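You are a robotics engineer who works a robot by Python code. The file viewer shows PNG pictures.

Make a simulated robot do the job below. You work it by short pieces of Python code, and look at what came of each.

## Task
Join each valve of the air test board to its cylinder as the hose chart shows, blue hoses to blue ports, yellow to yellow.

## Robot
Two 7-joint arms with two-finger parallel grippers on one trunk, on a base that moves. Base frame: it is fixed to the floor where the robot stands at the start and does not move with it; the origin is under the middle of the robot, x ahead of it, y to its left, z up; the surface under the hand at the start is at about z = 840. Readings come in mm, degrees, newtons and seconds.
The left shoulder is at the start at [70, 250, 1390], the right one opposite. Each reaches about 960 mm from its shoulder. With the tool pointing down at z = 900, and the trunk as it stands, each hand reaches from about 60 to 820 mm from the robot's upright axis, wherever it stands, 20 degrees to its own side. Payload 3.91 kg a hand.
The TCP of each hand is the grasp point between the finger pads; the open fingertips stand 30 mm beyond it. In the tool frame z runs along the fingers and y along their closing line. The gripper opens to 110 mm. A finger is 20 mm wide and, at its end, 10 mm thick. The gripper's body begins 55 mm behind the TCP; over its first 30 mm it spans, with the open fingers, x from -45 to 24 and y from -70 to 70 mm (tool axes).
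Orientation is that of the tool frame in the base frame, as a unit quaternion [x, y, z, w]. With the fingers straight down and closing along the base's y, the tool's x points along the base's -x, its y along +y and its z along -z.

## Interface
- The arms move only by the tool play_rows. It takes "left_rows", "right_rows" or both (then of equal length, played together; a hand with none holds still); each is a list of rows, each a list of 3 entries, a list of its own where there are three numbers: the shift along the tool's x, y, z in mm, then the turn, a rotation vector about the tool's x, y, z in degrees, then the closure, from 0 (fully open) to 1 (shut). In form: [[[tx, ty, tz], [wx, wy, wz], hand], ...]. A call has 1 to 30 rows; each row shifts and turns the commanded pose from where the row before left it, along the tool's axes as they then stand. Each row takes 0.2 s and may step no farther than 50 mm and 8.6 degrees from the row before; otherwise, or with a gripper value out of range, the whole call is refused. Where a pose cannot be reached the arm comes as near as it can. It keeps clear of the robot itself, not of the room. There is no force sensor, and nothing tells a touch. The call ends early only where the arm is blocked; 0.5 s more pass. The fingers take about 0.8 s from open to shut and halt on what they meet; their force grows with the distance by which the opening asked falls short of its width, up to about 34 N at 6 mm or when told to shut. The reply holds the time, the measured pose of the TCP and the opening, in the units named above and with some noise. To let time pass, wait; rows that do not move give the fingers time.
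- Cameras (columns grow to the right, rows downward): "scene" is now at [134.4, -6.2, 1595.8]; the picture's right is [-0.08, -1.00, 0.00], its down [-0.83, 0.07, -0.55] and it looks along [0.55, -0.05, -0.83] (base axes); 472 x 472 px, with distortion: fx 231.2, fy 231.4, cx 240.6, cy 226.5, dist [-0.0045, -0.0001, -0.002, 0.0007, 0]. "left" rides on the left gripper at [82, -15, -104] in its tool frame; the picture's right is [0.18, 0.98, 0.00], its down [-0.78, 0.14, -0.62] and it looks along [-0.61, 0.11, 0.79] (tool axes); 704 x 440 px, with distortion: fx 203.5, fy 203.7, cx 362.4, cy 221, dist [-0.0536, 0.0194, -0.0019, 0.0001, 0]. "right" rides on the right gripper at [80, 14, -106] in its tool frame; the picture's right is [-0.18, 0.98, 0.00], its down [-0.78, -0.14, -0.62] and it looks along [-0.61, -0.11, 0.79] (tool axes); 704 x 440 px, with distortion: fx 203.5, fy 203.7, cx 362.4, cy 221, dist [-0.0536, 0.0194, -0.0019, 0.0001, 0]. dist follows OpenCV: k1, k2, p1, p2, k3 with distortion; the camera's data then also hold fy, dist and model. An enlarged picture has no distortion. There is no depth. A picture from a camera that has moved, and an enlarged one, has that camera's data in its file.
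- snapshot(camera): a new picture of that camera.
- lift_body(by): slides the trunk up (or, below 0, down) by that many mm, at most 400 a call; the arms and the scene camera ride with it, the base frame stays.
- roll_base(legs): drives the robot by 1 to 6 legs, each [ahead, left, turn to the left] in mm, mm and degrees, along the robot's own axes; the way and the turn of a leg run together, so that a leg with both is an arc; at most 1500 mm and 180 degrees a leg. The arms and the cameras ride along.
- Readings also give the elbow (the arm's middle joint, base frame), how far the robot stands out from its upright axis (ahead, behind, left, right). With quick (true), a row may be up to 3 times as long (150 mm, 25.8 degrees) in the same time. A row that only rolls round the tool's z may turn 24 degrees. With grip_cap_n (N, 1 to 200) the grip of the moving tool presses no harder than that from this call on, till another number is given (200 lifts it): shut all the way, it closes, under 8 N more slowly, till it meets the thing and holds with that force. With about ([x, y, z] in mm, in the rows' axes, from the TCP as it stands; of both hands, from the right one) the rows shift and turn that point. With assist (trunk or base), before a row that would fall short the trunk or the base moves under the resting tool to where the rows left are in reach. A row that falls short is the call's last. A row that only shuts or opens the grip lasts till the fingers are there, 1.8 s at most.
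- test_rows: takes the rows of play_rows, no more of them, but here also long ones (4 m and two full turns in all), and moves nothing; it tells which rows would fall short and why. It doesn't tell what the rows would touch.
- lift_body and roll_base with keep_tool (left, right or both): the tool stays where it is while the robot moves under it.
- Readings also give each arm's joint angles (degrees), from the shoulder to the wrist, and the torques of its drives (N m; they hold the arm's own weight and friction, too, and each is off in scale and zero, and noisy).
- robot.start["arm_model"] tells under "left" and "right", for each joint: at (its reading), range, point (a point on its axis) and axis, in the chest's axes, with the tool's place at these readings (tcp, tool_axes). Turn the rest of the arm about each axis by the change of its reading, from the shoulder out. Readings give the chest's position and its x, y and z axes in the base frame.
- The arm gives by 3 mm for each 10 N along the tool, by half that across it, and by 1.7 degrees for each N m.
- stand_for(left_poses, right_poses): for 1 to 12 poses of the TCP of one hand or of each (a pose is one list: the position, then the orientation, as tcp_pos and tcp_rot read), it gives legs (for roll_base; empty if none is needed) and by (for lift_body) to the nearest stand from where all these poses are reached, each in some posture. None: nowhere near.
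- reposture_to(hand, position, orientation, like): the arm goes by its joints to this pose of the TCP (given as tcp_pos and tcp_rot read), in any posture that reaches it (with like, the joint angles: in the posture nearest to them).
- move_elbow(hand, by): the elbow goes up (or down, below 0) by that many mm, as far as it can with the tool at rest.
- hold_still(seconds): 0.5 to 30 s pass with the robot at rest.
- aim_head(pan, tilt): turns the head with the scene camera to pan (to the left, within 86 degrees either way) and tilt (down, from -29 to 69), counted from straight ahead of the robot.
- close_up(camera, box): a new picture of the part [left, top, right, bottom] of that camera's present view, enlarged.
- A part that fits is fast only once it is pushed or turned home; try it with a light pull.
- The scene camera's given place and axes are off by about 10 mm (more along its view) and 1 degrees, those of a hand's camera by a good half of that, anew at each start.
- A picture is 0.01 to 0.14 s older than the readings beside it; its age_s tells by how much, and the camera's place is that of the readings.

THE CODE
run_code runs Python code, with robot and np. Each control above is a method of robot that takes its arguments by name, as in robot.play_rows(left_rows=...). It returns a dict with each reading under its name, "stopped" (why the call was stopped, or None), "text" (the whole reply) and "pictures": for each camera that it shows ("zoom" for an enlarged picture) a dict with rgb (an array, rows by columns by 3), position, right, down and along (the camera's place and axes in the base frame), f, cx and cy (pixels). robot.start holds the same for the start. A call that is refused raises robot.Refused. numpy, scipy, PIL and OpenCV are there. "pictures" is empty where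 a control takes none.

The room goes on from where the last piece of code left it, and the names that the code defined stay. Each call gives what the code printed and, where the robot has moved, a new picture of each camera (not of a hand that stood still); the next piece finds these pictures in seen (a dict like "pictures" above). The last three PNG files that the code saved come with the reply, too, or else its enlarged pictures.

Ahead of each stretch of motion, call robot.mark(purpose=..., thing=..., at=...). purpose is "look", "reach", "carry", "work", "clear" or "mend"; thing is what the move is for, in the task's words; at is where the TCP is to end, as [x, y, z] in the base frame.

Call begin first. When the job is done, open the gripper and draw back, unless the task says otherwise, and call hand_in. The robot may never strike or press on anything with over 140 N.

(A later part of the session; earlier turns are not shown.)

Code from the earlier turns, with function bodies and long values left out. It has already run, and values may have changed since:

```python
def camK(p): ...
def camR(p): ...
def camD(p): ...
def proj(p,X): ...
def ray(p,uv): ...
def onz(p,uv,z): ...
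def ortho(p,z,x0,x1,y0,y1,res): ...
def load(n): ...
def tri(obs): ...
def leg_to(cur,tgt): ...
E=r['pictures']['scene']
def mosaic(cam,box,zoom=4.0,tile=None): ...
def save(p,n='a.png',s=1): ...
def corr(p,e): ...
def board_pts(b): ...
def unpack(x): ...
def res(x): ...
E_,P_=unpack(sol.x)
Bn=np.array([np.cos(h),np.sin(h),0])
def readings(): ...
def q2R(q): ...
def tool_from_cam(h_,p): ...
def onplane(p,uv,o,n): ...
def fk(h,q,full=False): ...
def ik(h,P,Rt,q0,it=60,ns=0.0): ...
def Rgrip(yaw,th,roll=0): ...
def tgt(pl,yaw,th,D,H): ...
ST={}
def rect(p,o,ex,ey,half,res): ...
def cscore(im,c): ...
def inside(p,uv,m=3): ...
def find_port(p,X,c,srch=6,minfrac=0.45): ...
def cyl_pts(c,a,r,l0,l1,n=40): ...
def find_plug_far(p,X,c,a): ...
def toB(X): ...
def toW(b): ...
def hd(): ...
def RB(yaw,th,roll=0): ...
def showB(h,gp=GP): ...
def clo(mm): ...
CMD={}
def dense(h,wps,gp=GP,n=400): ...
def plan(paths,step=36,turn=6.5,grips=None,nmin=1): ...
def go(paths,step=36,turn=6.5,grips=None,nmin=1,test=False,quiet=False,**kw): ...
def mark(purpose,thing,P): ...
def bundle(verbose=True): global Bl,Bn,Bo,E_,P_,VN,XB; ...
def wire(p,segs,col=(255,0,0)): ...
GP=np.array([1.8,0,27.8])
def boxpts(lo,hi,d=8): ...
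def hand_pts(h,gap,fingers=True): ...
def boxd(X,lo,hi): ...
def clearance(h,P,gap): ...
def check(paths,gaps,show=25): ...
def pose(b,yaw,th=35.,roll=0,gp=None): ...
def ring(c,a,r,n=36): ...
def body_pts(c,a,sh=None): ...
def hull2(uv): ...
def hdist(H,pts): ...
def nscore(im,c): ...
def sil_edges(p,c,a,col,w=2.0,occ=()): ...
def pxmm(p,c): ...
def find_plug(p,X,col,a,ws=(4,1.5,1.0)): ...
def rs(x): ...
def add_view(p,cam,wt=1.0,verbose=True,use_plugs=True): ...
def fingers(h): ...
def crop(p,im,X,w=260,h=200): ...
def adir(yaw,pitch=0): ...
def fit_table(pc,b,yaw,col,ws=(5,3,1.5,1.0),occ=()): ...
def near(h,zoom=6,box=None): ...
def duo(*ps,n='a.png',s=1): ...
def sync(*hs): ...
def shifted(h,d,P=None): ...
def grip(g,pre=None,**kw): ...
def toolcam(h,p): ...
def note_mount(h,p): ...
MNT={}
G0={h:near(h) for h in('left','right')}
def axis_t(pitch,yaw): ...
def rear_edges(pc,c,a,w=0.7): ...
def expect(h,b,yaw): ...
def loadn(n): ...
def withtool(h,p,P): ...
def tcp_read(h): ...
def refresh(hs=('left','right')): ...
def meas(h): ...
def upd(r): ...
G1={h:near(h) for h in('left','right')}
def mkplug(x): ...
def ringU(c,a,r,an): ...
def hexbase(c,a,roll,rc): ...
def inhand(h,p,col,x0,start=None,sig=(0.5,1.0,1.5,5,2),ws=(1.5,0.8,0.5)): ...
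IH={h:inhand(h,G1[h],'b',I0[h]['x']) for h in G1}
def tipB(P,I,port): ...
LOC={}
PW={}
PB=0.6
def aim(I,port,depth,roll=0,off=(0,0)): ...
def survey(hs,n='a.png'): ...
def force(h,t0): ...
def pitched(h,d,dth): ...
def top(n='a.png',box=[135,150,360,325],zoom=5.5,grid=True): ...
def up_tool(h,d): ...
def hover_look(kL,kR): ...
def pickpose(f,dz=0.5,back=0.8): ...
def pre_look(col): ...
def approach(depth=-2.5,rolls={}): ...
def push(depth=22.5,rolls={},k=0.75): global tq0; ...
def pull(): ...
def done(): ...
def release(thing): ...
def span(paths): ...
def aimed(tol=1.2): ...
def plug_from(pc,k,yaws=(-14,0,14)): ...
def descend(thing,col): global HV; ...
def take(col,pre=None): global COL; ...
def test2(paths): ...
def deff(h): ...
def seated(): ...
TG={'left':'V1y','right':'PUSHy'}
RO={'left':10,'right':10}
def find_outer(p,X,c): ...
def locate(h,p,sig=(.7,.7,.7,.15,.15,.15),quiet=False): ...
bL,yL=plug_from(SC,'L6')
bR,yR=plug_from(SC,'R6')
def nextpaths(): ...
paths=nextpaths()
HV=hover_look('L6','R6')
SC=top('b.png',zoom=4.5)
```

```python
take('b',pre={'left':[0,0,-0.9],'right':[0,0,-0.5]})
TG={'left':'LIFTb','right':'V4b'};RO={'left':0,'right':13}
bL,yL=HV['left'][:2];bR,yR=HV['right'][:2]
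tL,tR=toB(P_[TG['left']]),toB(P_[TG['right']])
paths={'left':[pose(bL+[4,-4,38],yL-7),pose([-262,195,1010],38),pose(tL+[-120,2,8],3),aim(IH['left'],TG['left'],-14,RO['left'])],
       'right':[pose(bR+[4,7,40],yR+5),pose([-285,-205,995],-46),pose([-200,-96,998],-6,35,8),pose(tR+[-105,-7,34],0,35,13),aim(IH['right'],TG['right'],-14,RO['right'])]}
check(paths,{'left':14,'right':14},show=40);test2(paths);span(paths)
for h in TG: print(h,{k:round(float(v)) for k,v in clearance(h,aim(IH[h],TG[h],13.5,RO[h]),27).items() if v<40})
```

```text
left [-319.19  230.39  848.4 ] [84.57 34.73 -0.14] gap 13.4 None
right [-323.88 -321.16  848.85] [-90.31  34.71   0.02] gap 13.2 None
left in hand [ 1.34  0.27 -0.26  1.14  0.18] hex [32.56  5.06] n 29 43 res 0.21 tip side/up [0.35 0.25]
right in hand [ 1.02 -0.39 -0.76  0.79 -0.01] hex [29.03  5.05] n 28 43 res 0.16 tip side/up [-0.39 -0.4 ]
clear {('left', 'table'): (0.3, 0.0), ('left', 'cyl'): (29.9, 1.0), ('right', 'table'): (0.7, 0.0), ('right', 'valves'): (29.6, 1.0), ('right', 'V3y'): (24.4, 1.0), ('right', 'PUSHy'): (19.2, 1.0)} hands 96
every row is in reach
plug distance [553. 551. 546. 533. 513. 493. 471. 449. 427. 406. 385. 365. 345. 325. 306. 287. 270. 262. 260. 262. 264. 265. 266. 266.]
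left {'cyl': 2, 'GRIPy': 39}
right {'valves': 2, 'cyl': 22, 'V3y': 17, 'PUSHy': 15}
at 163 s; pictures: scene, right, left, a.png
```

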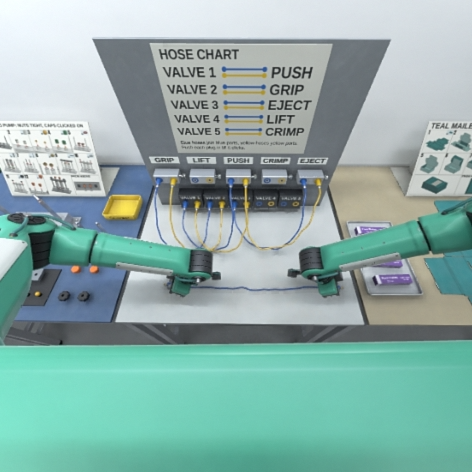

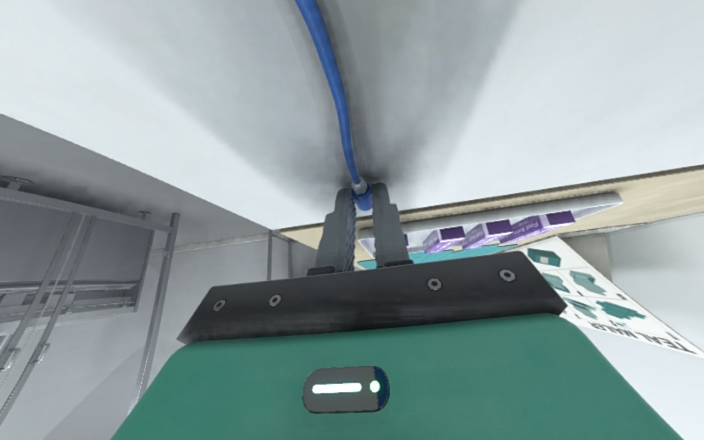

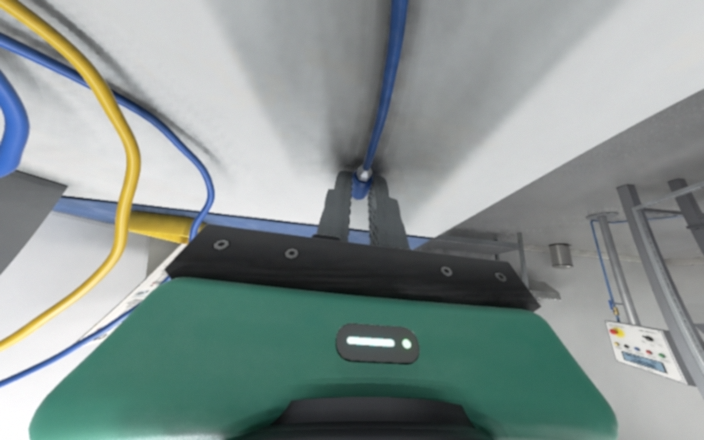

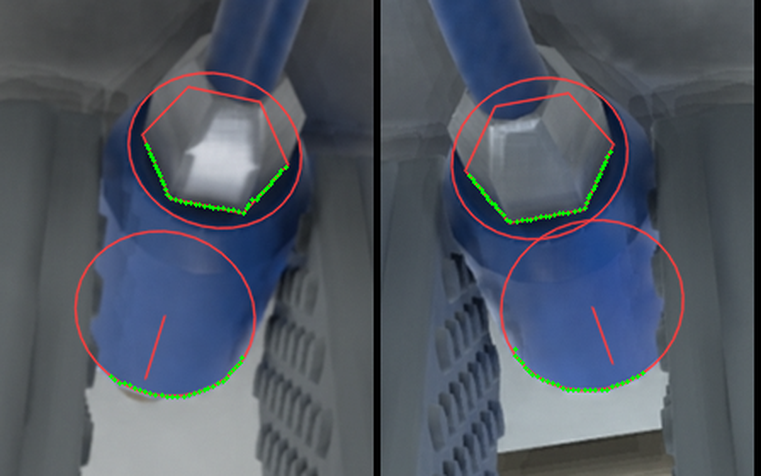

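```python
mark('carry','last blue hose to VALVE 4 and LIFT',paths['right'][-1])
r=go(paths,step=32,turn=6)
BOX={'left':[60,20,560,260],'right':[150,60,640,300]}
survey(TG)
SC=top('b.png',zoom=4.5)
```

```text
left 23 rows [ -41.83  162.64 1026.71] [-0.08 34.55  0.09] lag [-0.91  0.94  1.25] gap 13.4 q [  92.   31. -120.   96. -133.   52.  -92.]
right 23 rows [-38.93 -72.74 903.4 ] [-0.18 34.91 13.25] lag [1.59 0.98 2.4 ] gap 13.2 q [  80.   22. -124.   84. -147.   37.  -70.]
left in hand [ 1.48  0.41 -0.23  1.71  0.58] hex [31.75  5.03] n 27 43 res 0.21 tip side/up [0.67 0.52]
left ports GRIPb GRIPy LIFTb LIFTy PUSHb PUSHy V1b V2b V2y V3b V3y V4b V4y corr [-0.48  0.13  0.29 -0.07 -0.03 -0.01] rms 0.26
   LIFTb tip [-14.27   0.91   1.76] yaw/pitch [0.48 1.33] | cmd tip [-13.87   0.31   0.27]
right in hand [ 1.04 -0.45 -0.17  5.34  1.15] hex [48.8   5.51] n 24 9 res 0.45 tip side/up [0.06 2.2 ]
right ports V1y V2b V2y V3b V3y V4b V4y V5b V5y corr [-1.5  -0.6  -0.37  0.23  0.05  0.09] rms 0.83
   V4b tip [-13.46  -0.06   3.62] yaw/pitch [-0.19  5.17] | cmd tip [-14.08  -0.15   2.63]
at 168 s; pictures: scene, right, left, a.png, b.png
```

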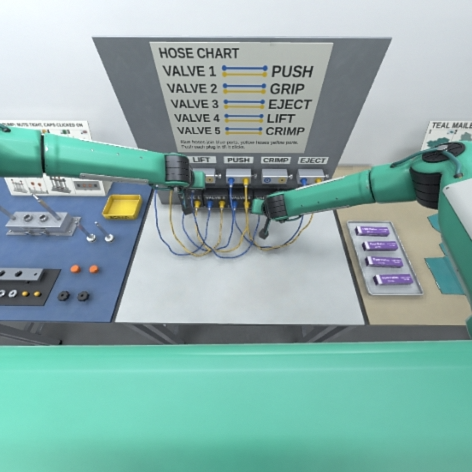

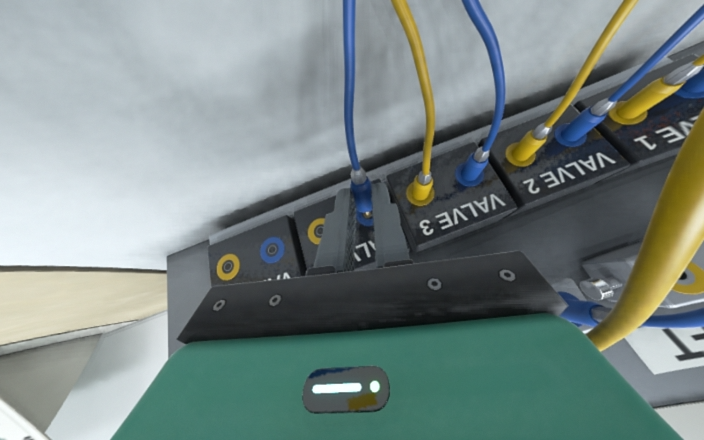

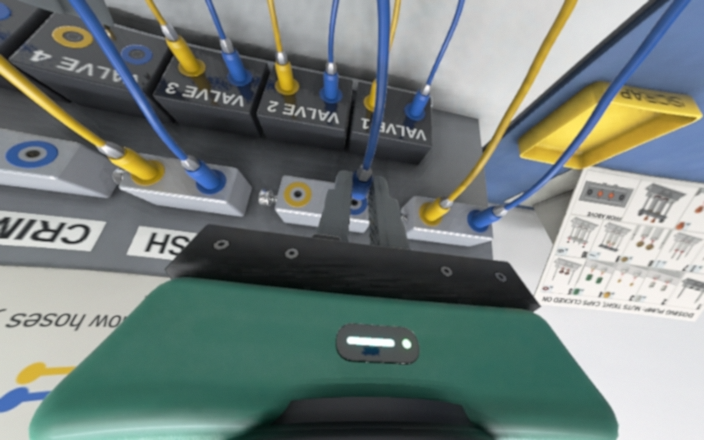

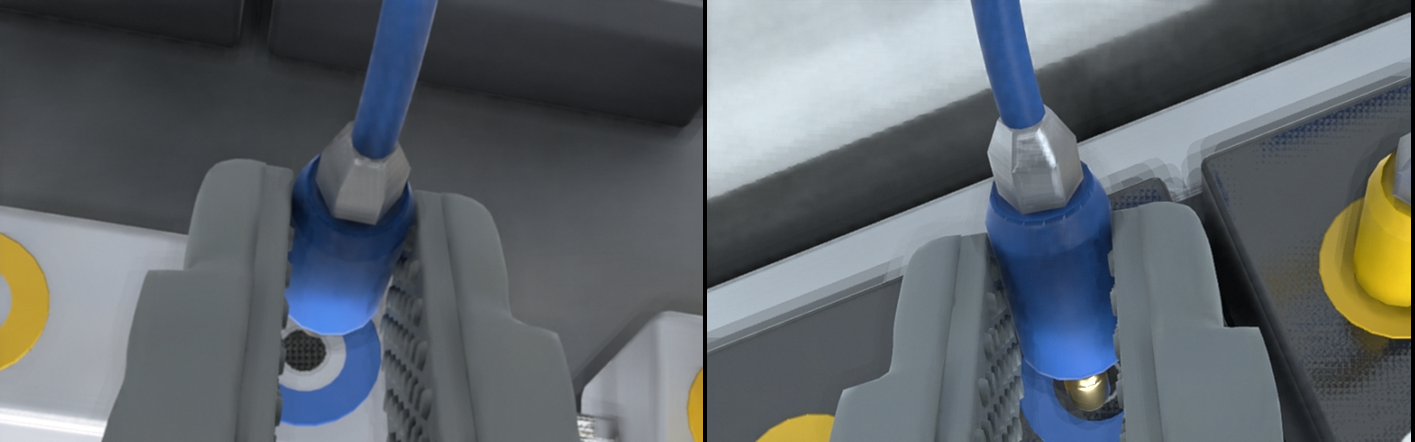

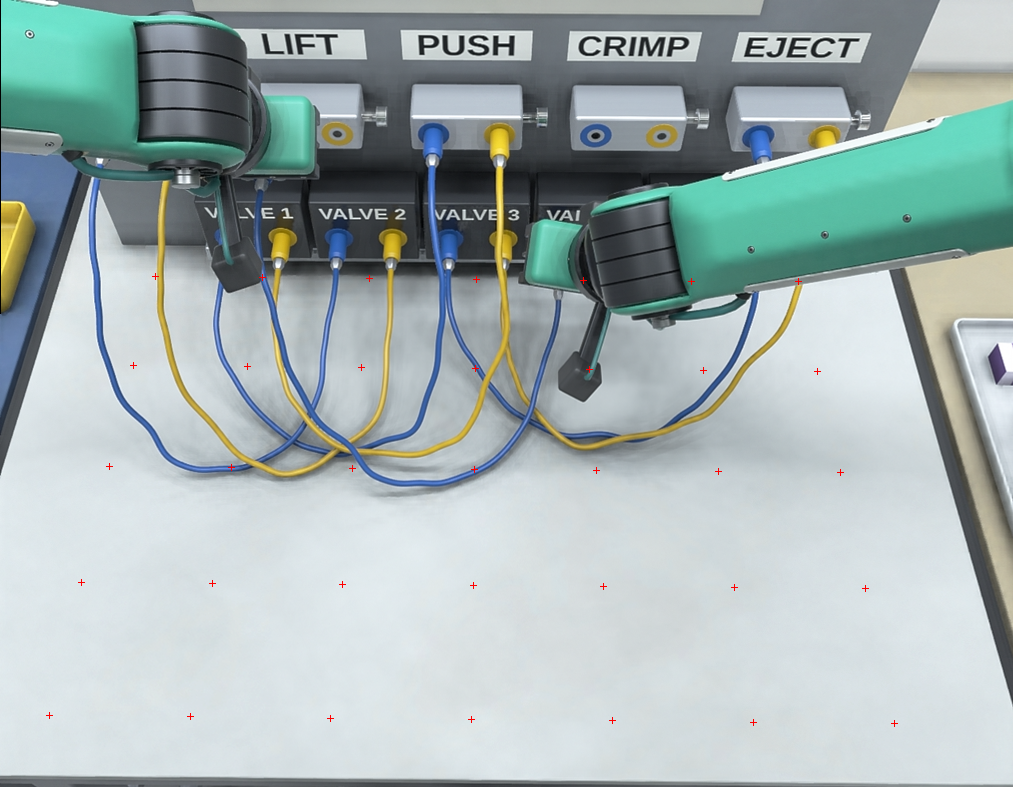

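```python
G1['right']=near('right')
res_=[]
for st in ([0,-0.4,-2.8,21,0],[1,-0.4,-3.2,20,0],[-2,-0.4,-2,22,0]):
    I=inhand('right',G1['right'],'b',[0.5,-0.4,-3,20,0],start=st,sig=(1.5,1,3,8,2),ws=(2.5,1.5,0.8,0.5));res_.append(I)
pc=toolcam('right',G1['right']);I=res_[0];c,a=I['c'],I['a']
im=wire(pc,[ring(c+a*s,a,q) for s,q in((12.45,7.22),(-9.4,7.22),(22.6,2.9),(-23,2.5))]+[[c+a*13,c+a*25.5]]+[[np.array(v,float) for v in([10,s*6.6,-10],[10,s*6.6,30],[-10,s*6.6,30],[-10,s*6.6,-10])] for s in(1,-1)])
duo(I['im'],crop(pc,im,c,130,190),s=2)
print(c,a)
save(mosaic('scene',[235,185,290,235],6),'b.png',2)
```

```text
right in hand [ 0.89  0.03 -2.22 23.35  1.03] hex [28.05  5.03] n 28 43 res 0.29 tip side/up [0.49 7.88]
right in hand [ 0.86  0.02 -2.21 23.34  0.98] hex [27.95  5.03] n 28 43 res 0.26 tip side/up [0.45 7.89]
right in hand [ 1.05  0.02 -2.29 23.44  1.06] hex [28.07  5.03] n 28 43 res 0.28 tip side/up [0.49 7.85]
[ 2.35  0.03 30.13] [-0.98  0.02  0.2 ]
at 168 s; pictures: a.png, b.png
```

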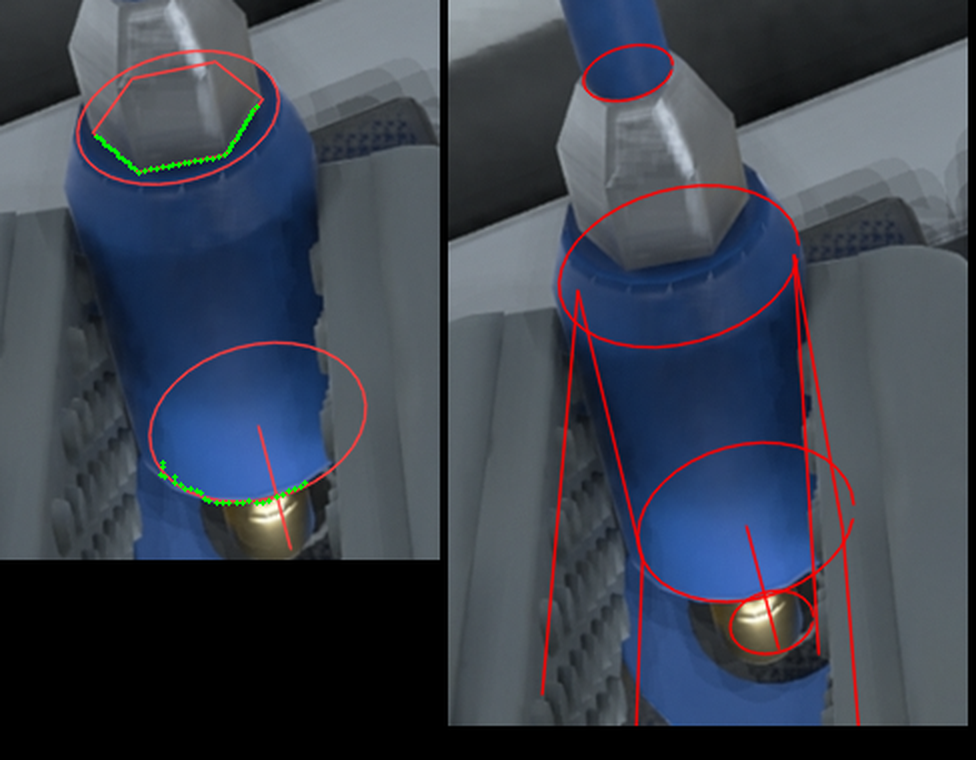

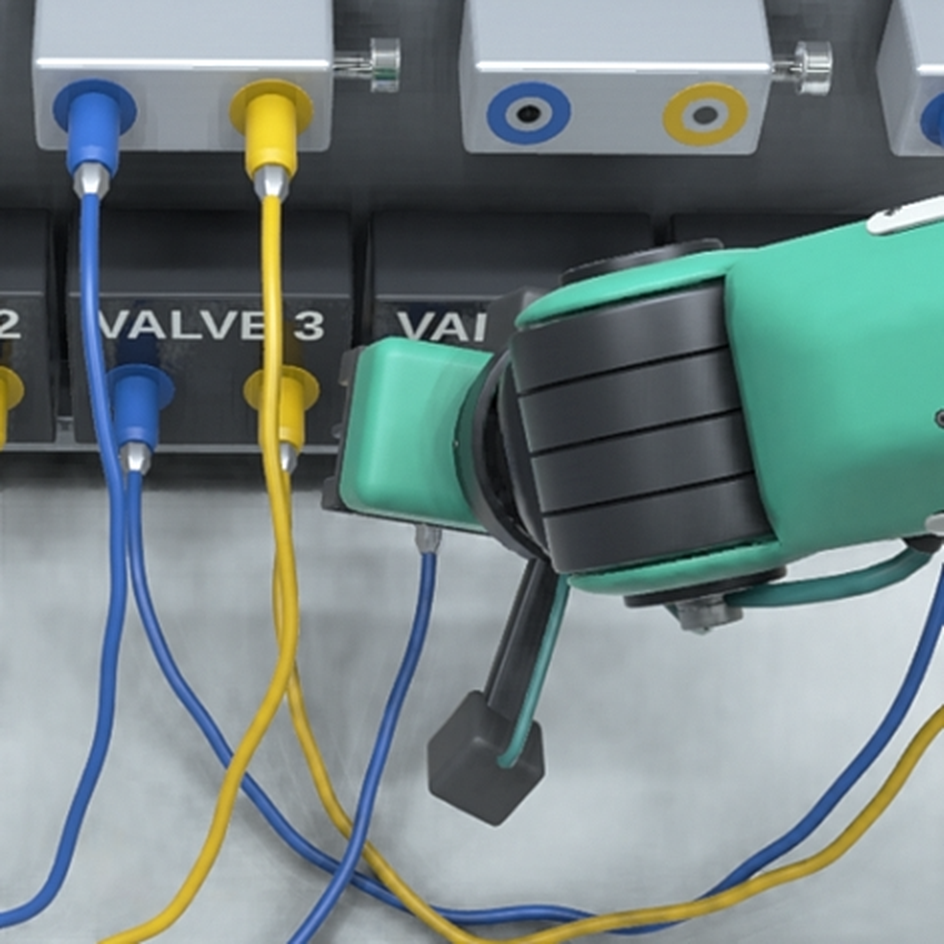

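```python
CMD['right']=LOC['right']
paths={'right':[pose([-50,-98,878],4,35,4),pose([-54,-104,859],6,35,0)]}
check(paths,{'right':14},show=40);test2(paths)
mark('mend','tipped plug of the last blue hose',pose([-54,-104,848.4],6))
rows1,seq1=plan(paths,step=20,turn=5);P1=(seq1['right'][0][-1],seq1['right'][1][-1]);c0=CMD['right'];CMD['right']=P1
rows2,seq2=plan({'right':[pose([-54,-104,848.2],6)]},step=4);CMD['right']=(seq2['right'][0][-1],seq2['right'][1][-1])
r=upd(robot.play_rows(right_rows=rows1['right']+rows2['right']));print(r['stopped'],showB('right'),ST['right_finger_gap'])
G1['right']=near('right');m=mosaic('right',[150,60,640,300],3);LOC['right'],PW['right']=locate('right',m);print(toB(LOC['right'][0]+LOC['right'][1]@GP))
I=inhand('right',G1['right'],'b',[1,-0.4,-0.3,1,0],sig=(1,1,1.5,8,2),ws=(2.5,1.5,0.8,0.5))
duo(G1['right'],I['im'])
```

```text
clear {('right', 'table'): (11.5, 1.0), ('right', 'valves'): (28.9, 0.0), ('right', 'V3y'): (24.1, 0.0), ('right', 'PUSHy'): (18.4, 0.0)} hands 156
every row is in reach
None (array([ -52.57, -104.55,  852.36]), array([ 5.95, 35.18, -0.18])) 13.2
right ports V2b V5b V5y corr [ 0.5  -0.2  -0.15  0.03  0.22  0.03] rms 0.14
[ -52.72 -103.51  852.22]
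right in hand [  0.72  -1.13   1.73 -11.72   1.36] hex [51.59  5.05] n 26 11 res 0.46 tip side/up [-0.52 -3.45]
at 170 s; pictures: scene, right, a.png
```

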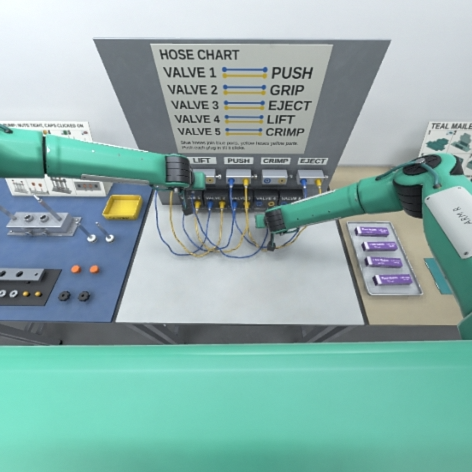

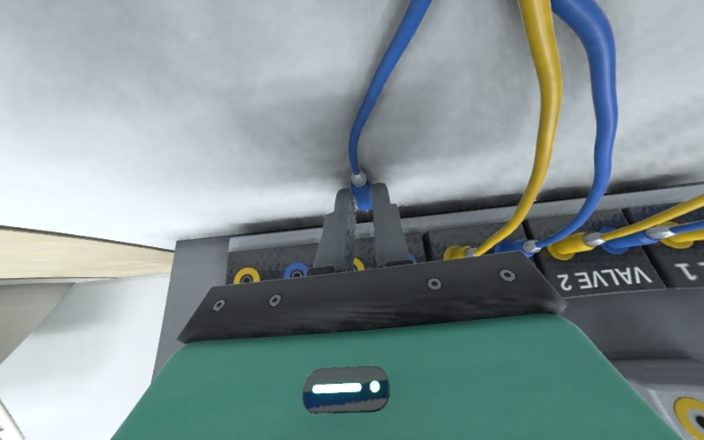

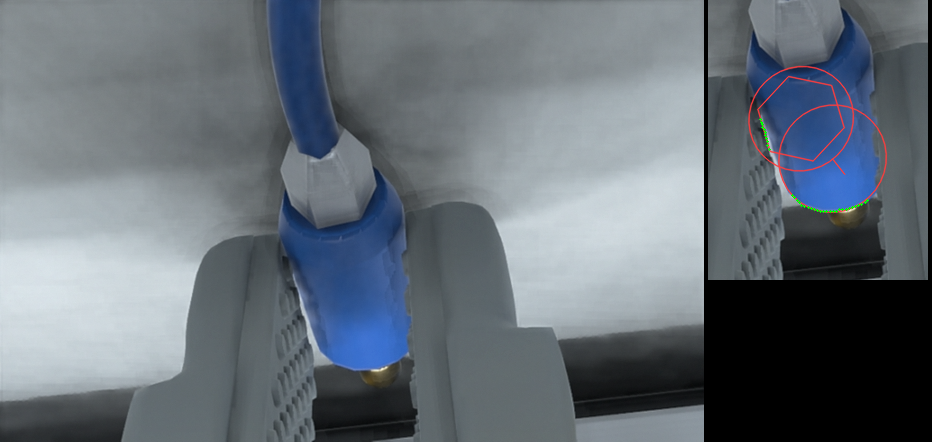

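```python
r=grip({'right':clo(19)})
G1['right']=near('right');m=mosaic('right',[150,60,640,300],3);LOC['right'],PW['right']=locate('right',m);print(toB(LOC['right'][0]+LOC['right'][1]@GP))
I=inhand('right',G1['right'],'b',[1,-0.4,0,1,0],sig=(2,2,0.7,8,5),ws=(2.5,1.5,0.8,0.5))
duo(G1['right'],I['im'])
save(mosaic('scene',[235,195,290,245],6),'b.png',2)
```

```text
right [ -53.5  -102.57  847.42] [ 5.95 35.25 -0.09] gap 18.4 None
right ports V2b V2y V5y corr [-0.45 -0.15 -0.18  0.02 -0.04  0.01] rms 0.38
[ -53.76 -103.09  847.22]
right in hand [  0.37  -1.24   1.45   0.33 -11.79] hex [16.46  5.06] n 35 43 res 0.18 tip side/up [-6.45  1.59]
at 171 s; pictures: scene, right, a.png, b.png
```

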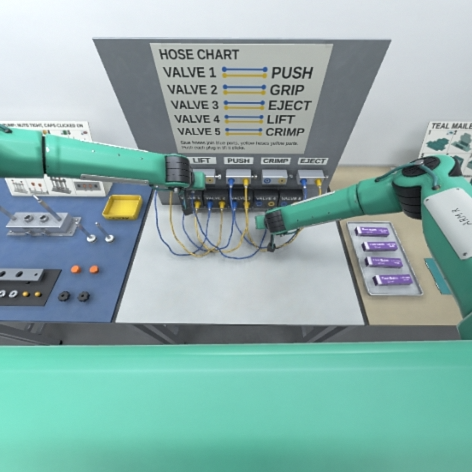

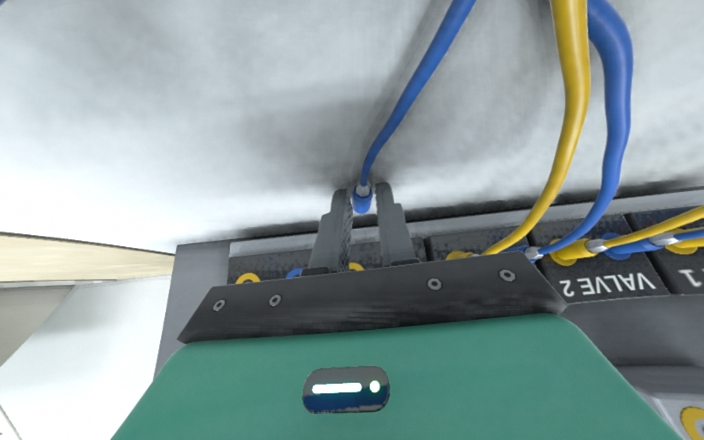

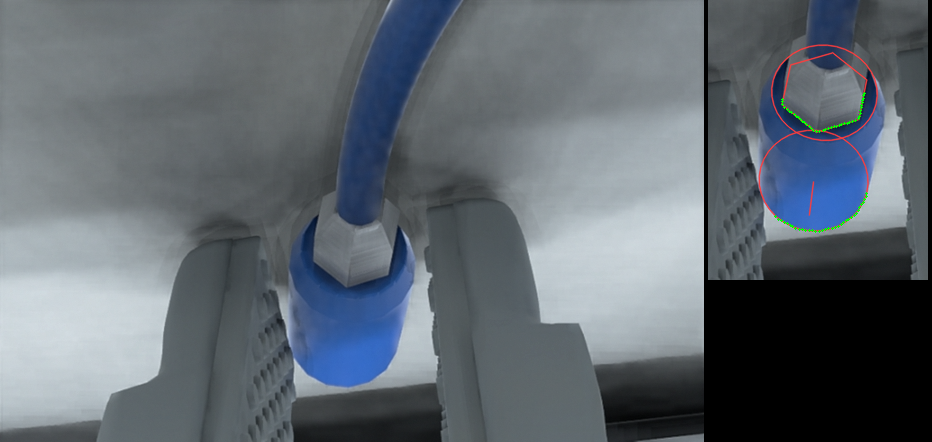

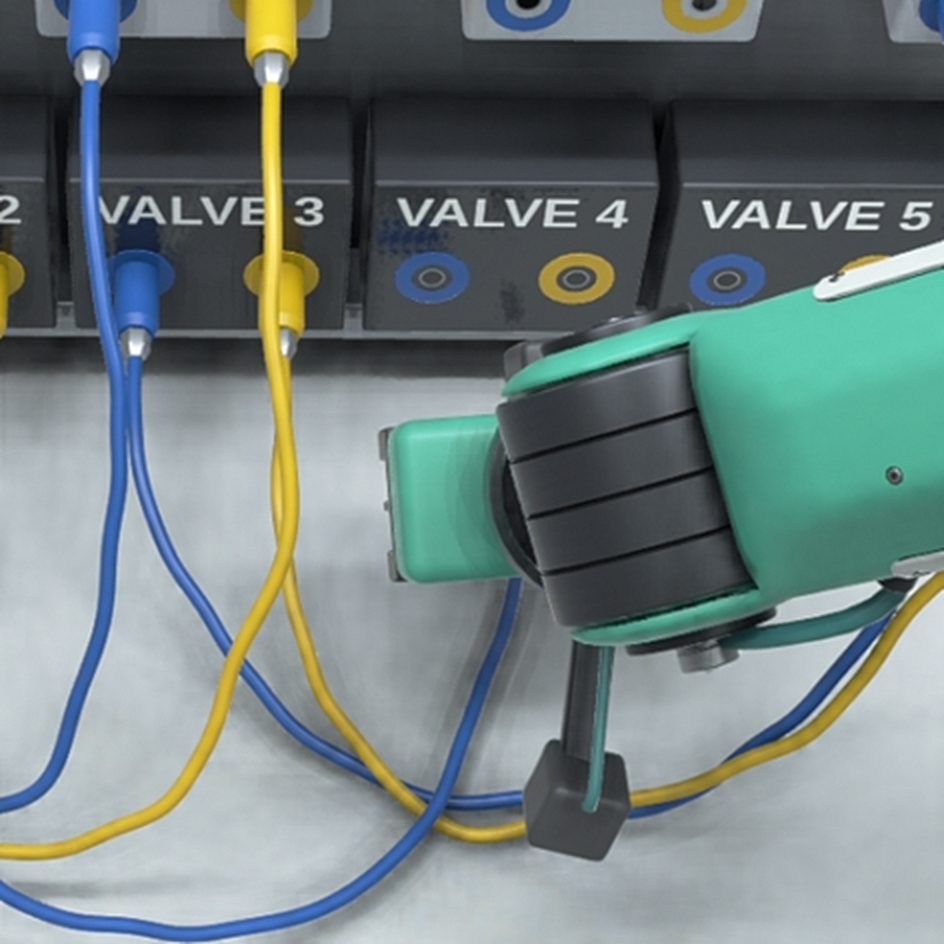

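```python
r=grip({'right':1.0})
G0['right']=near('right')
IH['right']=inhand('right',G0['right'],'b',[1.3,-0.4,1.0,PB,0],sig=(1.2,1,0.5,6,3),ws=(2.5,1.5,0.8,0.5))
duo(IH['right']['im'],n='c.png',s=1.7)
x=IH['right']['x']
if abs(x[3])<6 and abs(x[4])<4 and x[0]>-1:
    CMD['right']=LOC['right']
    paths={'right':[pose([-53,-99,876],4,35,3),pose([-48,-80,898],1,35,11),aim(IH['right'],'V4b',-13,RO['right'])]}
    check(paths,{'right':14},show=20)
    mark('carry','last blue hose to VALVE 4',paths['right'][-1])
    r=go(paths,step=18,turn=4)
    survey(TG)
    SC=top('b.png',zoom=4.5)
```

```text
right [ -53.1  -102.45  847.56] [ 5.93 35.19 -0.09] gap 13.7 None
right in hand [ 1.72 -0.07  1.36  1.67  1.  ] hex [17.82  5.05] n 28 43 res 0.24 tip side/up [0.38 2.1 ]
clear {('right', 'table'): (-0.3, 0.0), ('right', 'PUSHy'): (19.1, 1.0)} hands 155
right 7 rows [-40.39 -74.27 898.35] [-0.97 33.75 13.09] lag [-0.15 -0.74 -0.56] gap 13.7 q [  78.   22. -121.   83. -145.   38.  -74.]
left in hand [ 1.56  0.34 -0.19  1.86  0.37] hex [-28.63   5.02] n 27 43 res 0.22 tip side/up [0.5  0.64]
left ports GRIPb GRIPy LIFTb LIFTy PUSHb PUSHy V1b V2b V2y V3b V3y V4b V4y corr [-0.33  0.09  0.33 -0.07 -0.03 -0.01] rms 0.3
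   LIFTb tip [-13.96   0.73   1.43] yaw/pitch [0.27 1.45] | cmd tip [-13.79   0.15   0.39]
right in hand [ 1.72 -0.08  1.39  1.74  0.96] hex [18.02  5.01] n 29 43 res 0.28 tip side/up [0.34 2.17]
right ports V2b V2y V3b V3y V4b V4y V5b V5y corr [ 0.34  0.16 -0.45 -0.01  0.09  0.01] rms 0.11
   V4b tip [-13.42  -0.23   0.05] yaw/pitch [-0.06  0.74] | cmd tip [-13.    -0.05   0.06]
at 174 s; pictures: scene, right, c.png, a.png, b.png
```

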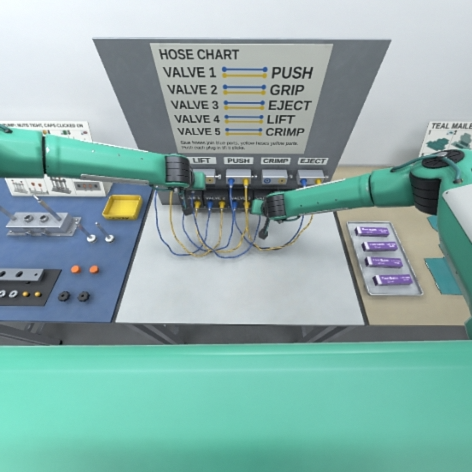

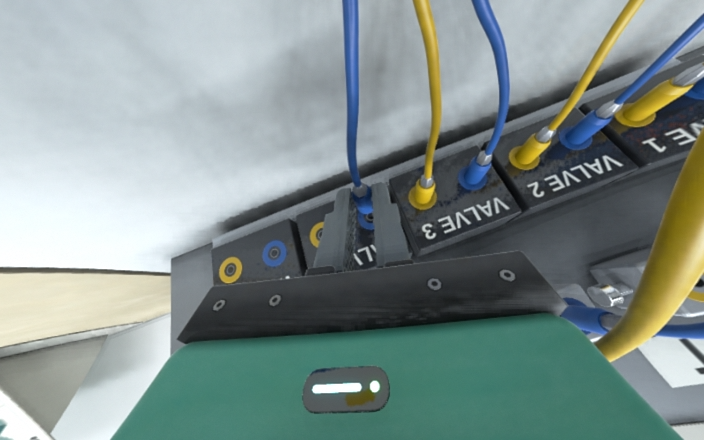

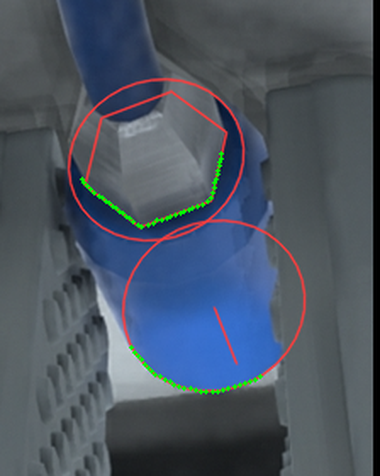

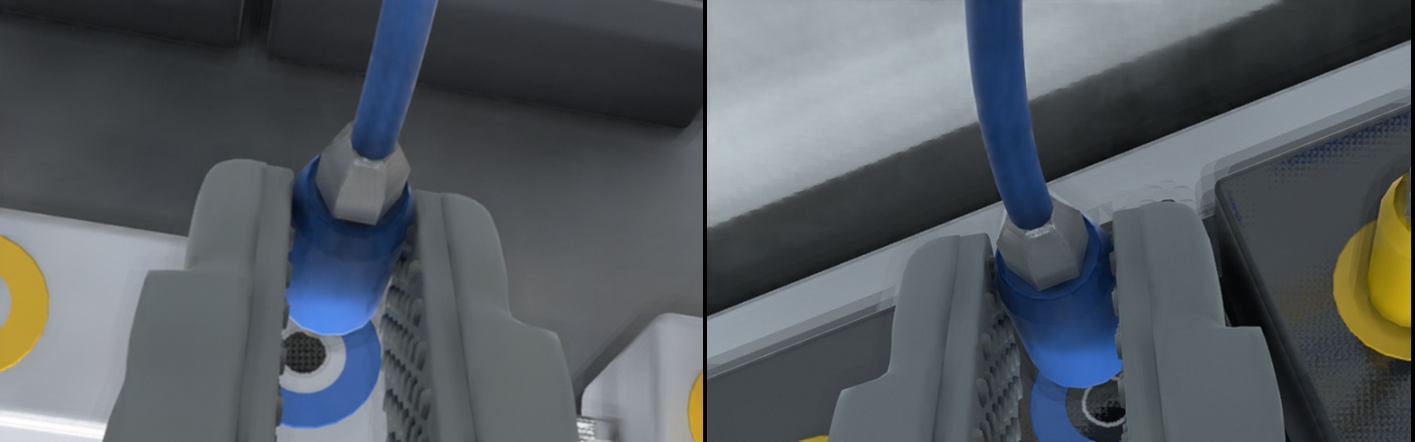

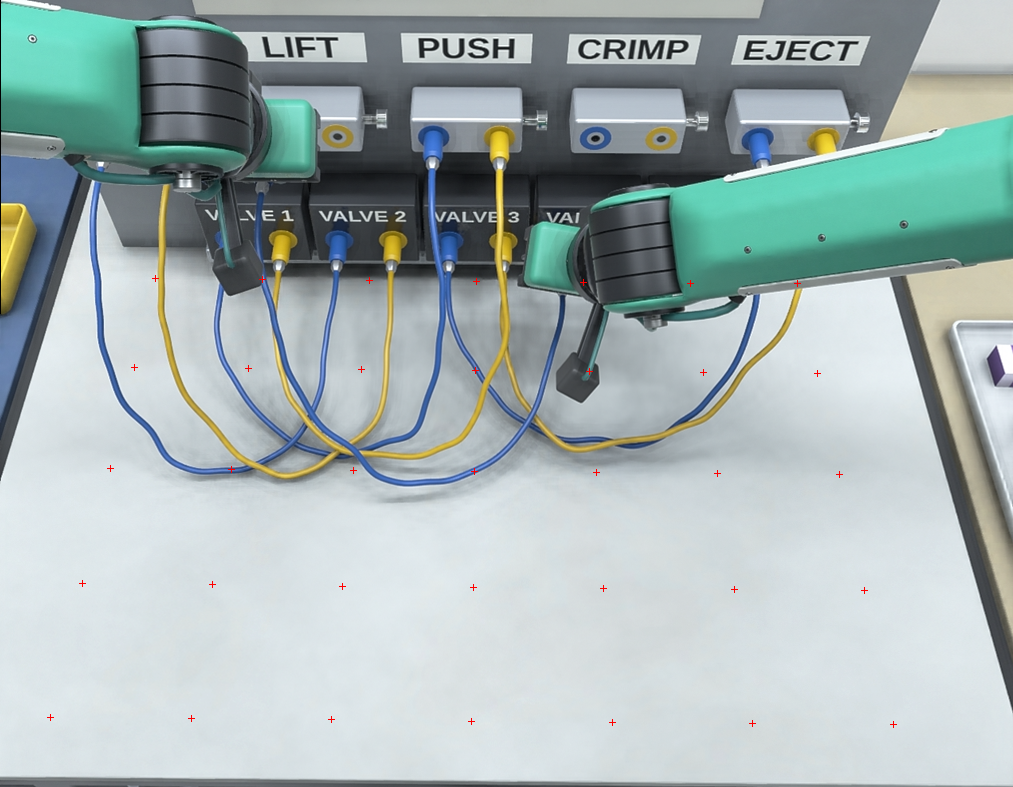

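```python
approach(rolls=RO)
if aimed():
    push(rolls=RO)
    if seated(): pull();print('held',seated())
```

```text
left 4 rows [ -30.57  162.17 1025.31] [-0.28 33.53 -0.3 ] lag [-0.94  0.53 -0.1 ] gap 13.2 q [  92.   30. -120.   93. -130.   50.  -95.]
right 4 rows [-28.61 -73.83 898.9 ] [-0.89 33.53 12.51] lag [ 1.14 -0.31  0.02] gap 13.7 q [  78.   21. -122.   80. -143.   37.  -76.]
left in hand [ 1.59  0.28 -0.14  2.05  0.21] hex [31.52  5.03] n 27 43 res 0.23 tip side/up [0.38 0.77]
left ports GRIPb GRIPy LIFTy PUSHb PUSHy V1b V1y V2b V2y V3b V3y V4b V4y corr [-0.83  0.28  1.19 -0.06 -0.1   0.08] rms 0.2
   LIFTb tip [-1.98 -0.44  0.08] yaw/pitch [-0.17  0.64] | cmd tip [-2.47 -0.12  0.13]
right in hand [ 1.75 -0.07  1.39  1.81  0.97] hex [17.79  5.01] n 29 43 res 0.3 tip side/up [0.36 2.19]
right ports V2b V2y V3b V3y V4y V5b V5y corr [-0.24 -0.16 -0.88  0.04  0.    0.05] rms 0.09
   V4b tip [-2.29 -0.31 -0.01] yaw/pitch [-0.03  0.5 ] | cmd tip [-2.47  0.01  0.03]
left 9 rows [ -13.95  161.36 1026.52] [-0.31 33.48 -0.21] lag [-9.29 -0.34  1.05] gap 13.2 q [  91.   28. -119.   88. -127.   49.  -99.]
right 9 rows [-16.   -72.07 899.96] [-0.67 33.09 12.54] lag [-11.22   1.46   0.98] gap 13.7 q [  79.   19. -122.   76. -138.   34.  -80.]
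left force [13.9 -1.5 -1. ]
right force [23.6  4.1 -5.3]
left in hand [ 1.6   0.33 -0.34  2.26  0.31] hex [31.59  5.04] n 27 43 res 0.23 tip side/up [0.46 0.67]
left ports GRIPb GRIPy LIFTy PUSHb PUSHy V1b V1y V2b V2y V3b V3y V4b corr [ 0.61 -0.58  0.77  0.03 -0.03  0.03] rms 0.2
   LIFTb tip [13.65  0.19  0.07] yaw/pitch [-0.03  0.71] | cmd tip [22.5   0.08  0.43]
right in hand [ 1.76 -0.18  1.32  2.44  0.09] hex [17.78  5.02] n 29 43 res 0.27 tip side/up [-0.14  2.41]
right ports V2b V2y V3b V3y V4y V5b V5y corr [-1.07  0.3   0.23 -0.01 -0.    0.01] rms 0.16
   V4b tip [11.45  0.    0.83] yaw/pitch [-0.7   0.54] | cmd tip [22.46 -0.63  0.62]
depths [np.float64(13.4), np.float64(12.9)]
left 4 rows [ -13.64  161.78 1026.13] [-0.24 33.7  -0.22] lag [3.88 0.08 0.66] gap 13.2 q [  91.   29. -119.   91. -128.   50.  -97.]
right 4 rows [-14.97 -72.13 899.64] [-1.03 33.08 12.93] lag [4.82 1.39 0.66] gap 13.7 q [  79.   20. -122.   78. -139.   35.  -78.]
left force [-6.8  1.4  1.7]
right force [-2.8 -0.3 -1.2]
left in hand [ 1.6   0.31 -0.34  2.42  0.34] hex [31.95  5.04] n 26 43 res 0.2 tip side/up [0.46 0.74]
left ports GRIPb GRIPy LIFTy PUSHb PUSHy V1b V1y V2b V2y V3b V3y V4b corr [ 0.32 -0.45  0.34  0.05 -0.07 -0.02] rms 0.2
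   LIFTb tip [13.63  0.19  0.12] yaw/pitch [0.03 1.08] | cmd tip [ 9.65  0.08 -0.07]
right in hand [ 1.76 -0.19  1.35  2.47  0.  ] hex [17.63  5.02] n 30 43 res 0.29 tip side/up [-0.19  2.44]
right ports V2b V2y V3b V3y V4y V5b V5y corr [-1.16  0.3  -0.91  0.02  0.07 -0.02] rms 0.18
   V4b tip [11.37 -0.07  0.87] yaw/pitch [-1.07  0.53] | cmd tip [ 7.48 -0.56  0.08]
depths [np.float64(13.5), np.float64(12.9)]
held True
at 178 s; pictures: scene, right, left, a.png
```

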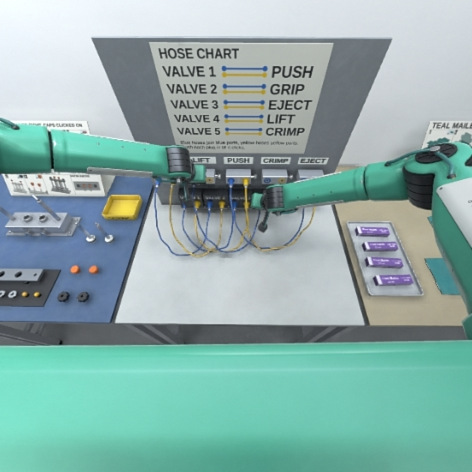

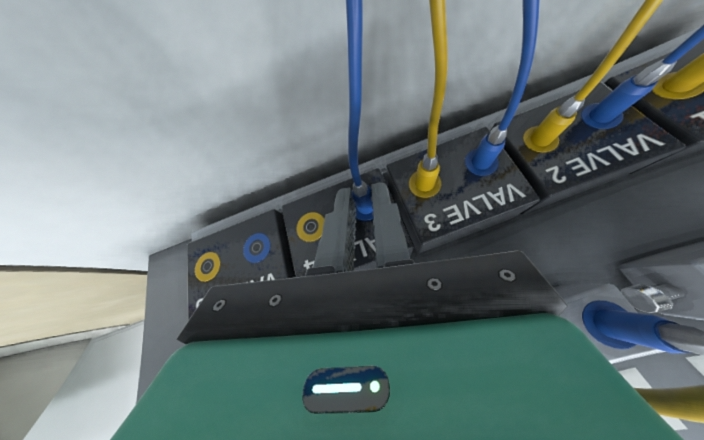

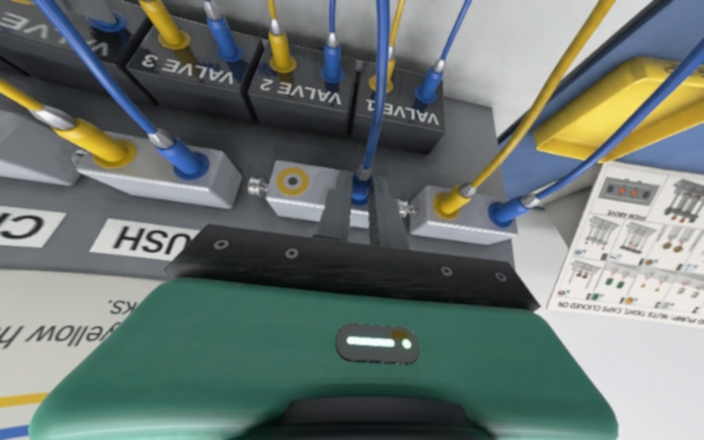

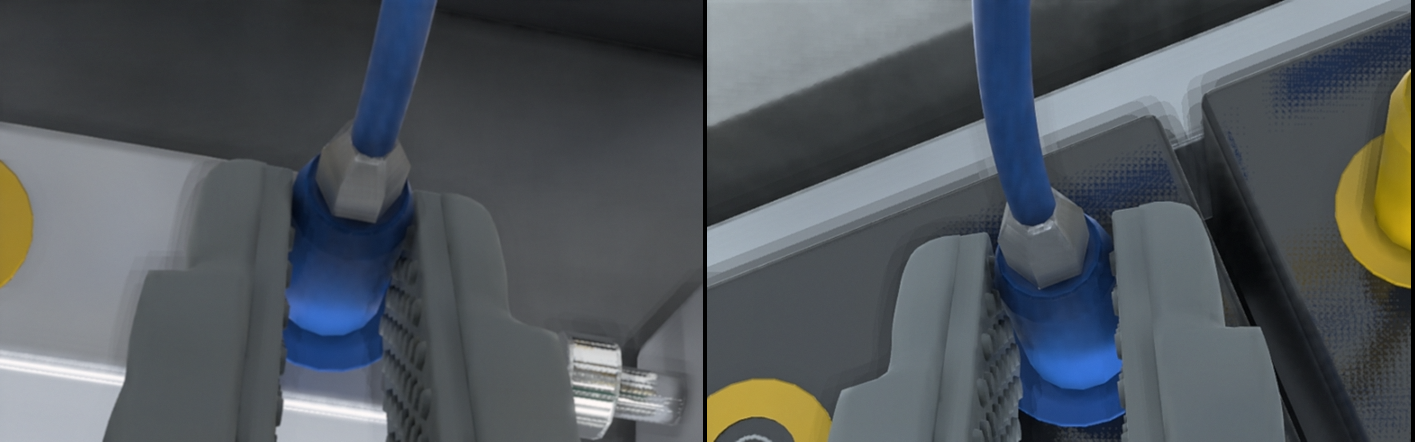

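```python
done();release('last blue hose')
s0=corr(robot.snapshot(camera='scene')['pictures']['scene'],E_['scene'])
print('card foot',toB(onz(s0,(106,197),841)[0]),'table back',toB(onz(s0,(147,166),841)[0]),toB(onz(s0,(120,166),841)[0]))
X,e=tri([(s0,(88,121)),(corr(E,E_['scene']),(113.5,115))]);print('card top',toB(X),e)
print('board top',toB(onplane(s0,(93,38),toW([39,0,0]),Bn)[0]))
paths={'left':[up_tool('left',40),pose([-120,270,1105],0,28),pose([-85,425,1170],-14,12),pose([-10,470,1170],-28,4)],
       'right':[up_tool('right',42),pose([-165,-100,1015],0,33,11),pose([-300,-230,1170],0,18,0)]}
check(paths,{'left':27,'right':27},show=70);test2(paths)
P=paths['left'][-1];print('camera',toB(P[0]+P[1]@MNT['left'][0]));Xh=toB(P[0]+hand_pts('left',27)@P[1].T);print(Xh.min(0),Xh.max(0))
```

```text
left [ -17.19  162.41 1026.12] [-0.28 33.12 -0.27] gap 27.3 None
right [-19.11 -71.79 899.68] [-1.03 33.22 13.07] gap 26.5 None
card foot [ 81.63 594.85 841.  ] table back [288.   463.01 841.  ] [286.49 596.1  841.  ]
card top [ 310.06  650.23 1064.19] 6.133119269906485
board top [  39.    335.76 1417.84]
clear {('left', 'cyl'): (6.2, 0.0), ('left', 'board'): (45.2, 0.0), ('left', 'GRIPy'): (38.5, 0.0), ('left', 'LIFTb'): (5.3, 0.0), ('right', 'table'): (46.8, 0.0), ('right', 'valves'): (8.0, 0.0), ('right', 'cyl'): (25.1, 0.0), ('right', 'board'): (47.0, 0.0), ('right', 'V3b'): (62.8, 0.0), ('right', 'EJECTb'): (56.0, 0.06), ('right', 'V3y'): (16.2, 0.0), ('right', 'PUSHb'): (64.5, 0.04), ('right', 'PUSHy'): (13.8, 0.04), ('right', 'V4b'): (3.0, 0.02)} hands 154
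left hand would fall short: row 13, 14, 15 (row 13: joint 7 at its end (1 is at the shoulder); short by 33.0 mm and 6.0 degrees; another posture of the arm reaches the last pose; with assist the robot looks for a place from which the rows are in reach)
camera [ -96.27  498.45 1296.12]
[-131.76  399.58 1167.23] [  53.35  538.63 1440.76]
at 179 s; pictures: scene, right, left
```

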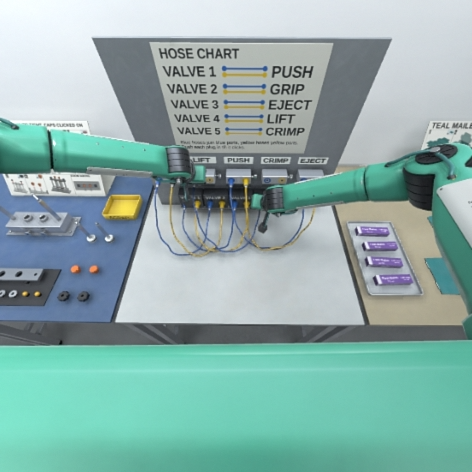

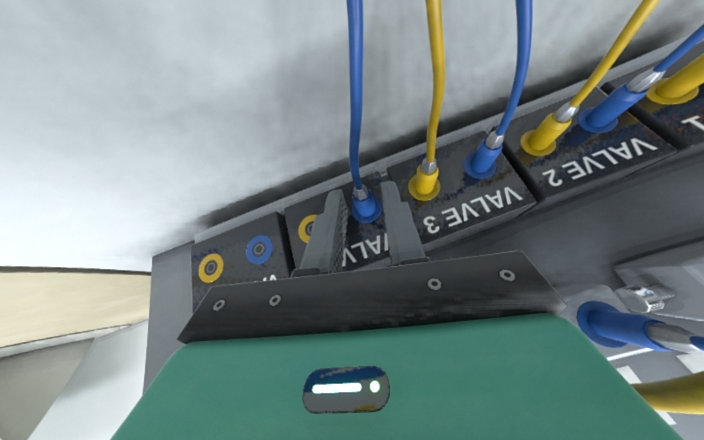

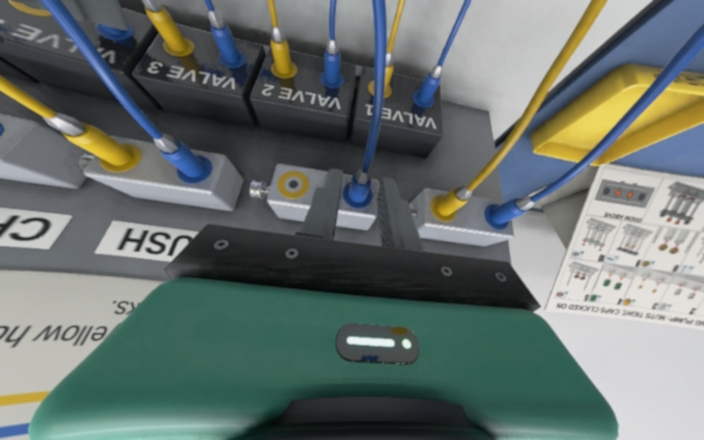

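```python
for b,yaw,th in(([40,470,1170],-6,8),([20,475,1170],-4,6),([10,480,1170],0,10)):
    paths={'left':[up_tool('left',40),pose([-120,270,1105],0,28),pose([-80,432,1170],0,16),pose(b,yaw,th)],
       'right':[up_tool('right',42),pose([-165,-100,1015],0,33,11),pose([-300,-230,1170],0,18,0)]}
    test2(paths);P=paths['left'][-1];Xh=toB(P[0]+hand_pts('left',27)@P[1].T);print('camera',toB(P[0]+P[1]@MNT['left'][0]),Xh.min(0),Xh.max(0))
```

```text
left hand would fall short: row 15, 16 (row 15: joint 7 at its end (1 is at the shoulder); short by 14.0 mm and 1.0 degrees; another posture of the arm reaches the last pose; with assist the robot looks for a place from which the rows are in reach)
camera [ -59.18  464.96 1289.57] [ -92.75  408.68 1166.68] [  80.69  534.09 1442.4 ]
left hand would fall short: row 16 (row 16: joint 7 at its end (1 is at the shoulder); short by 12.0 mm and 1.0 degrees; another posture of the arm reaches the last pose; with assist the robot looks for a place from which the rows are in reach)
camera [ -74.72  466.2  1292.92] [-106.76  414.04 1166.95] [  61.84  537.49 1441.75]
every row is in reach
camera [ -92.22  464.62 1286.07] [-124.83  420.   1166.41] [  41.71  540.   1442.73]
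at 179 s; pictures: scene
```

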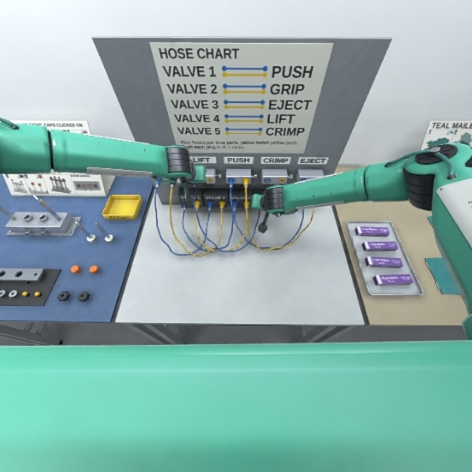

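```python
for b,yaw,th in(([75,515,1200],14,12),([55,510,1200],12,12),([35,505,1200],8,12)):
    paths={'left':[up_tool('left',40),pose([-120,270,1105],2,28),pose([-75,445,1190],6,18),pose(b,yaw,th)],
       'right':[up_tool('right',42),pose([-165,-100,1015],0,33,11),pose([-300,-230,1170],0,18,0)]}
    rows,seq=plan(paths,36,7);t=robot.test_rows(**{h+'_rows':rows[h] for h in rows})['text'];print(t)
    if 'every row' in t: break
P=paths['left'][-1];Xh=toB(P[0]+hand_pts('left',27)@P[1].T);print('camera',toB(P[0]+P[1]@MNT['left'][0]),Xh.min(0),Xh.max(0))
check(paths,{'left':27,'right':27},show=3)
if 'every row' in t:
    mark('look','missing hoses behind the board',paths['left'][-1])
    r=go(paths,step=36)
    save(mosaic('left',[60,20,400,250],3.5),'a.png')
    SC=top('b.png',zoom=6,box=[140,155,340,275],grid=False)
```

```text
every row is in reach
camera [ -24.33  474.38 1312.43] [ -60.78  444.43 1196.14] [ 116.75  578.19 1472.72]
clear {('right', 'V4b'): (2.9, 0.02)} hands 154
left 18 rows [  72.41  514.88 1199.63] [13.96 11.88 -0.02] lag [-2.59 -0.12 -0.37] gap 27.3 q [ 100.   34. -115.   35.  -72.   74. -169.]
right 18 rows [-298.55 -229.58 1172.89] [-0.03 17.69 -0.36] lag [1.45 0.42 2.89] gap 26.5 q [ 120.   56. -125.  141. -105.   70.  -94.]
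at 184 s; pictures: scene, right, left, a.png, b.png
```

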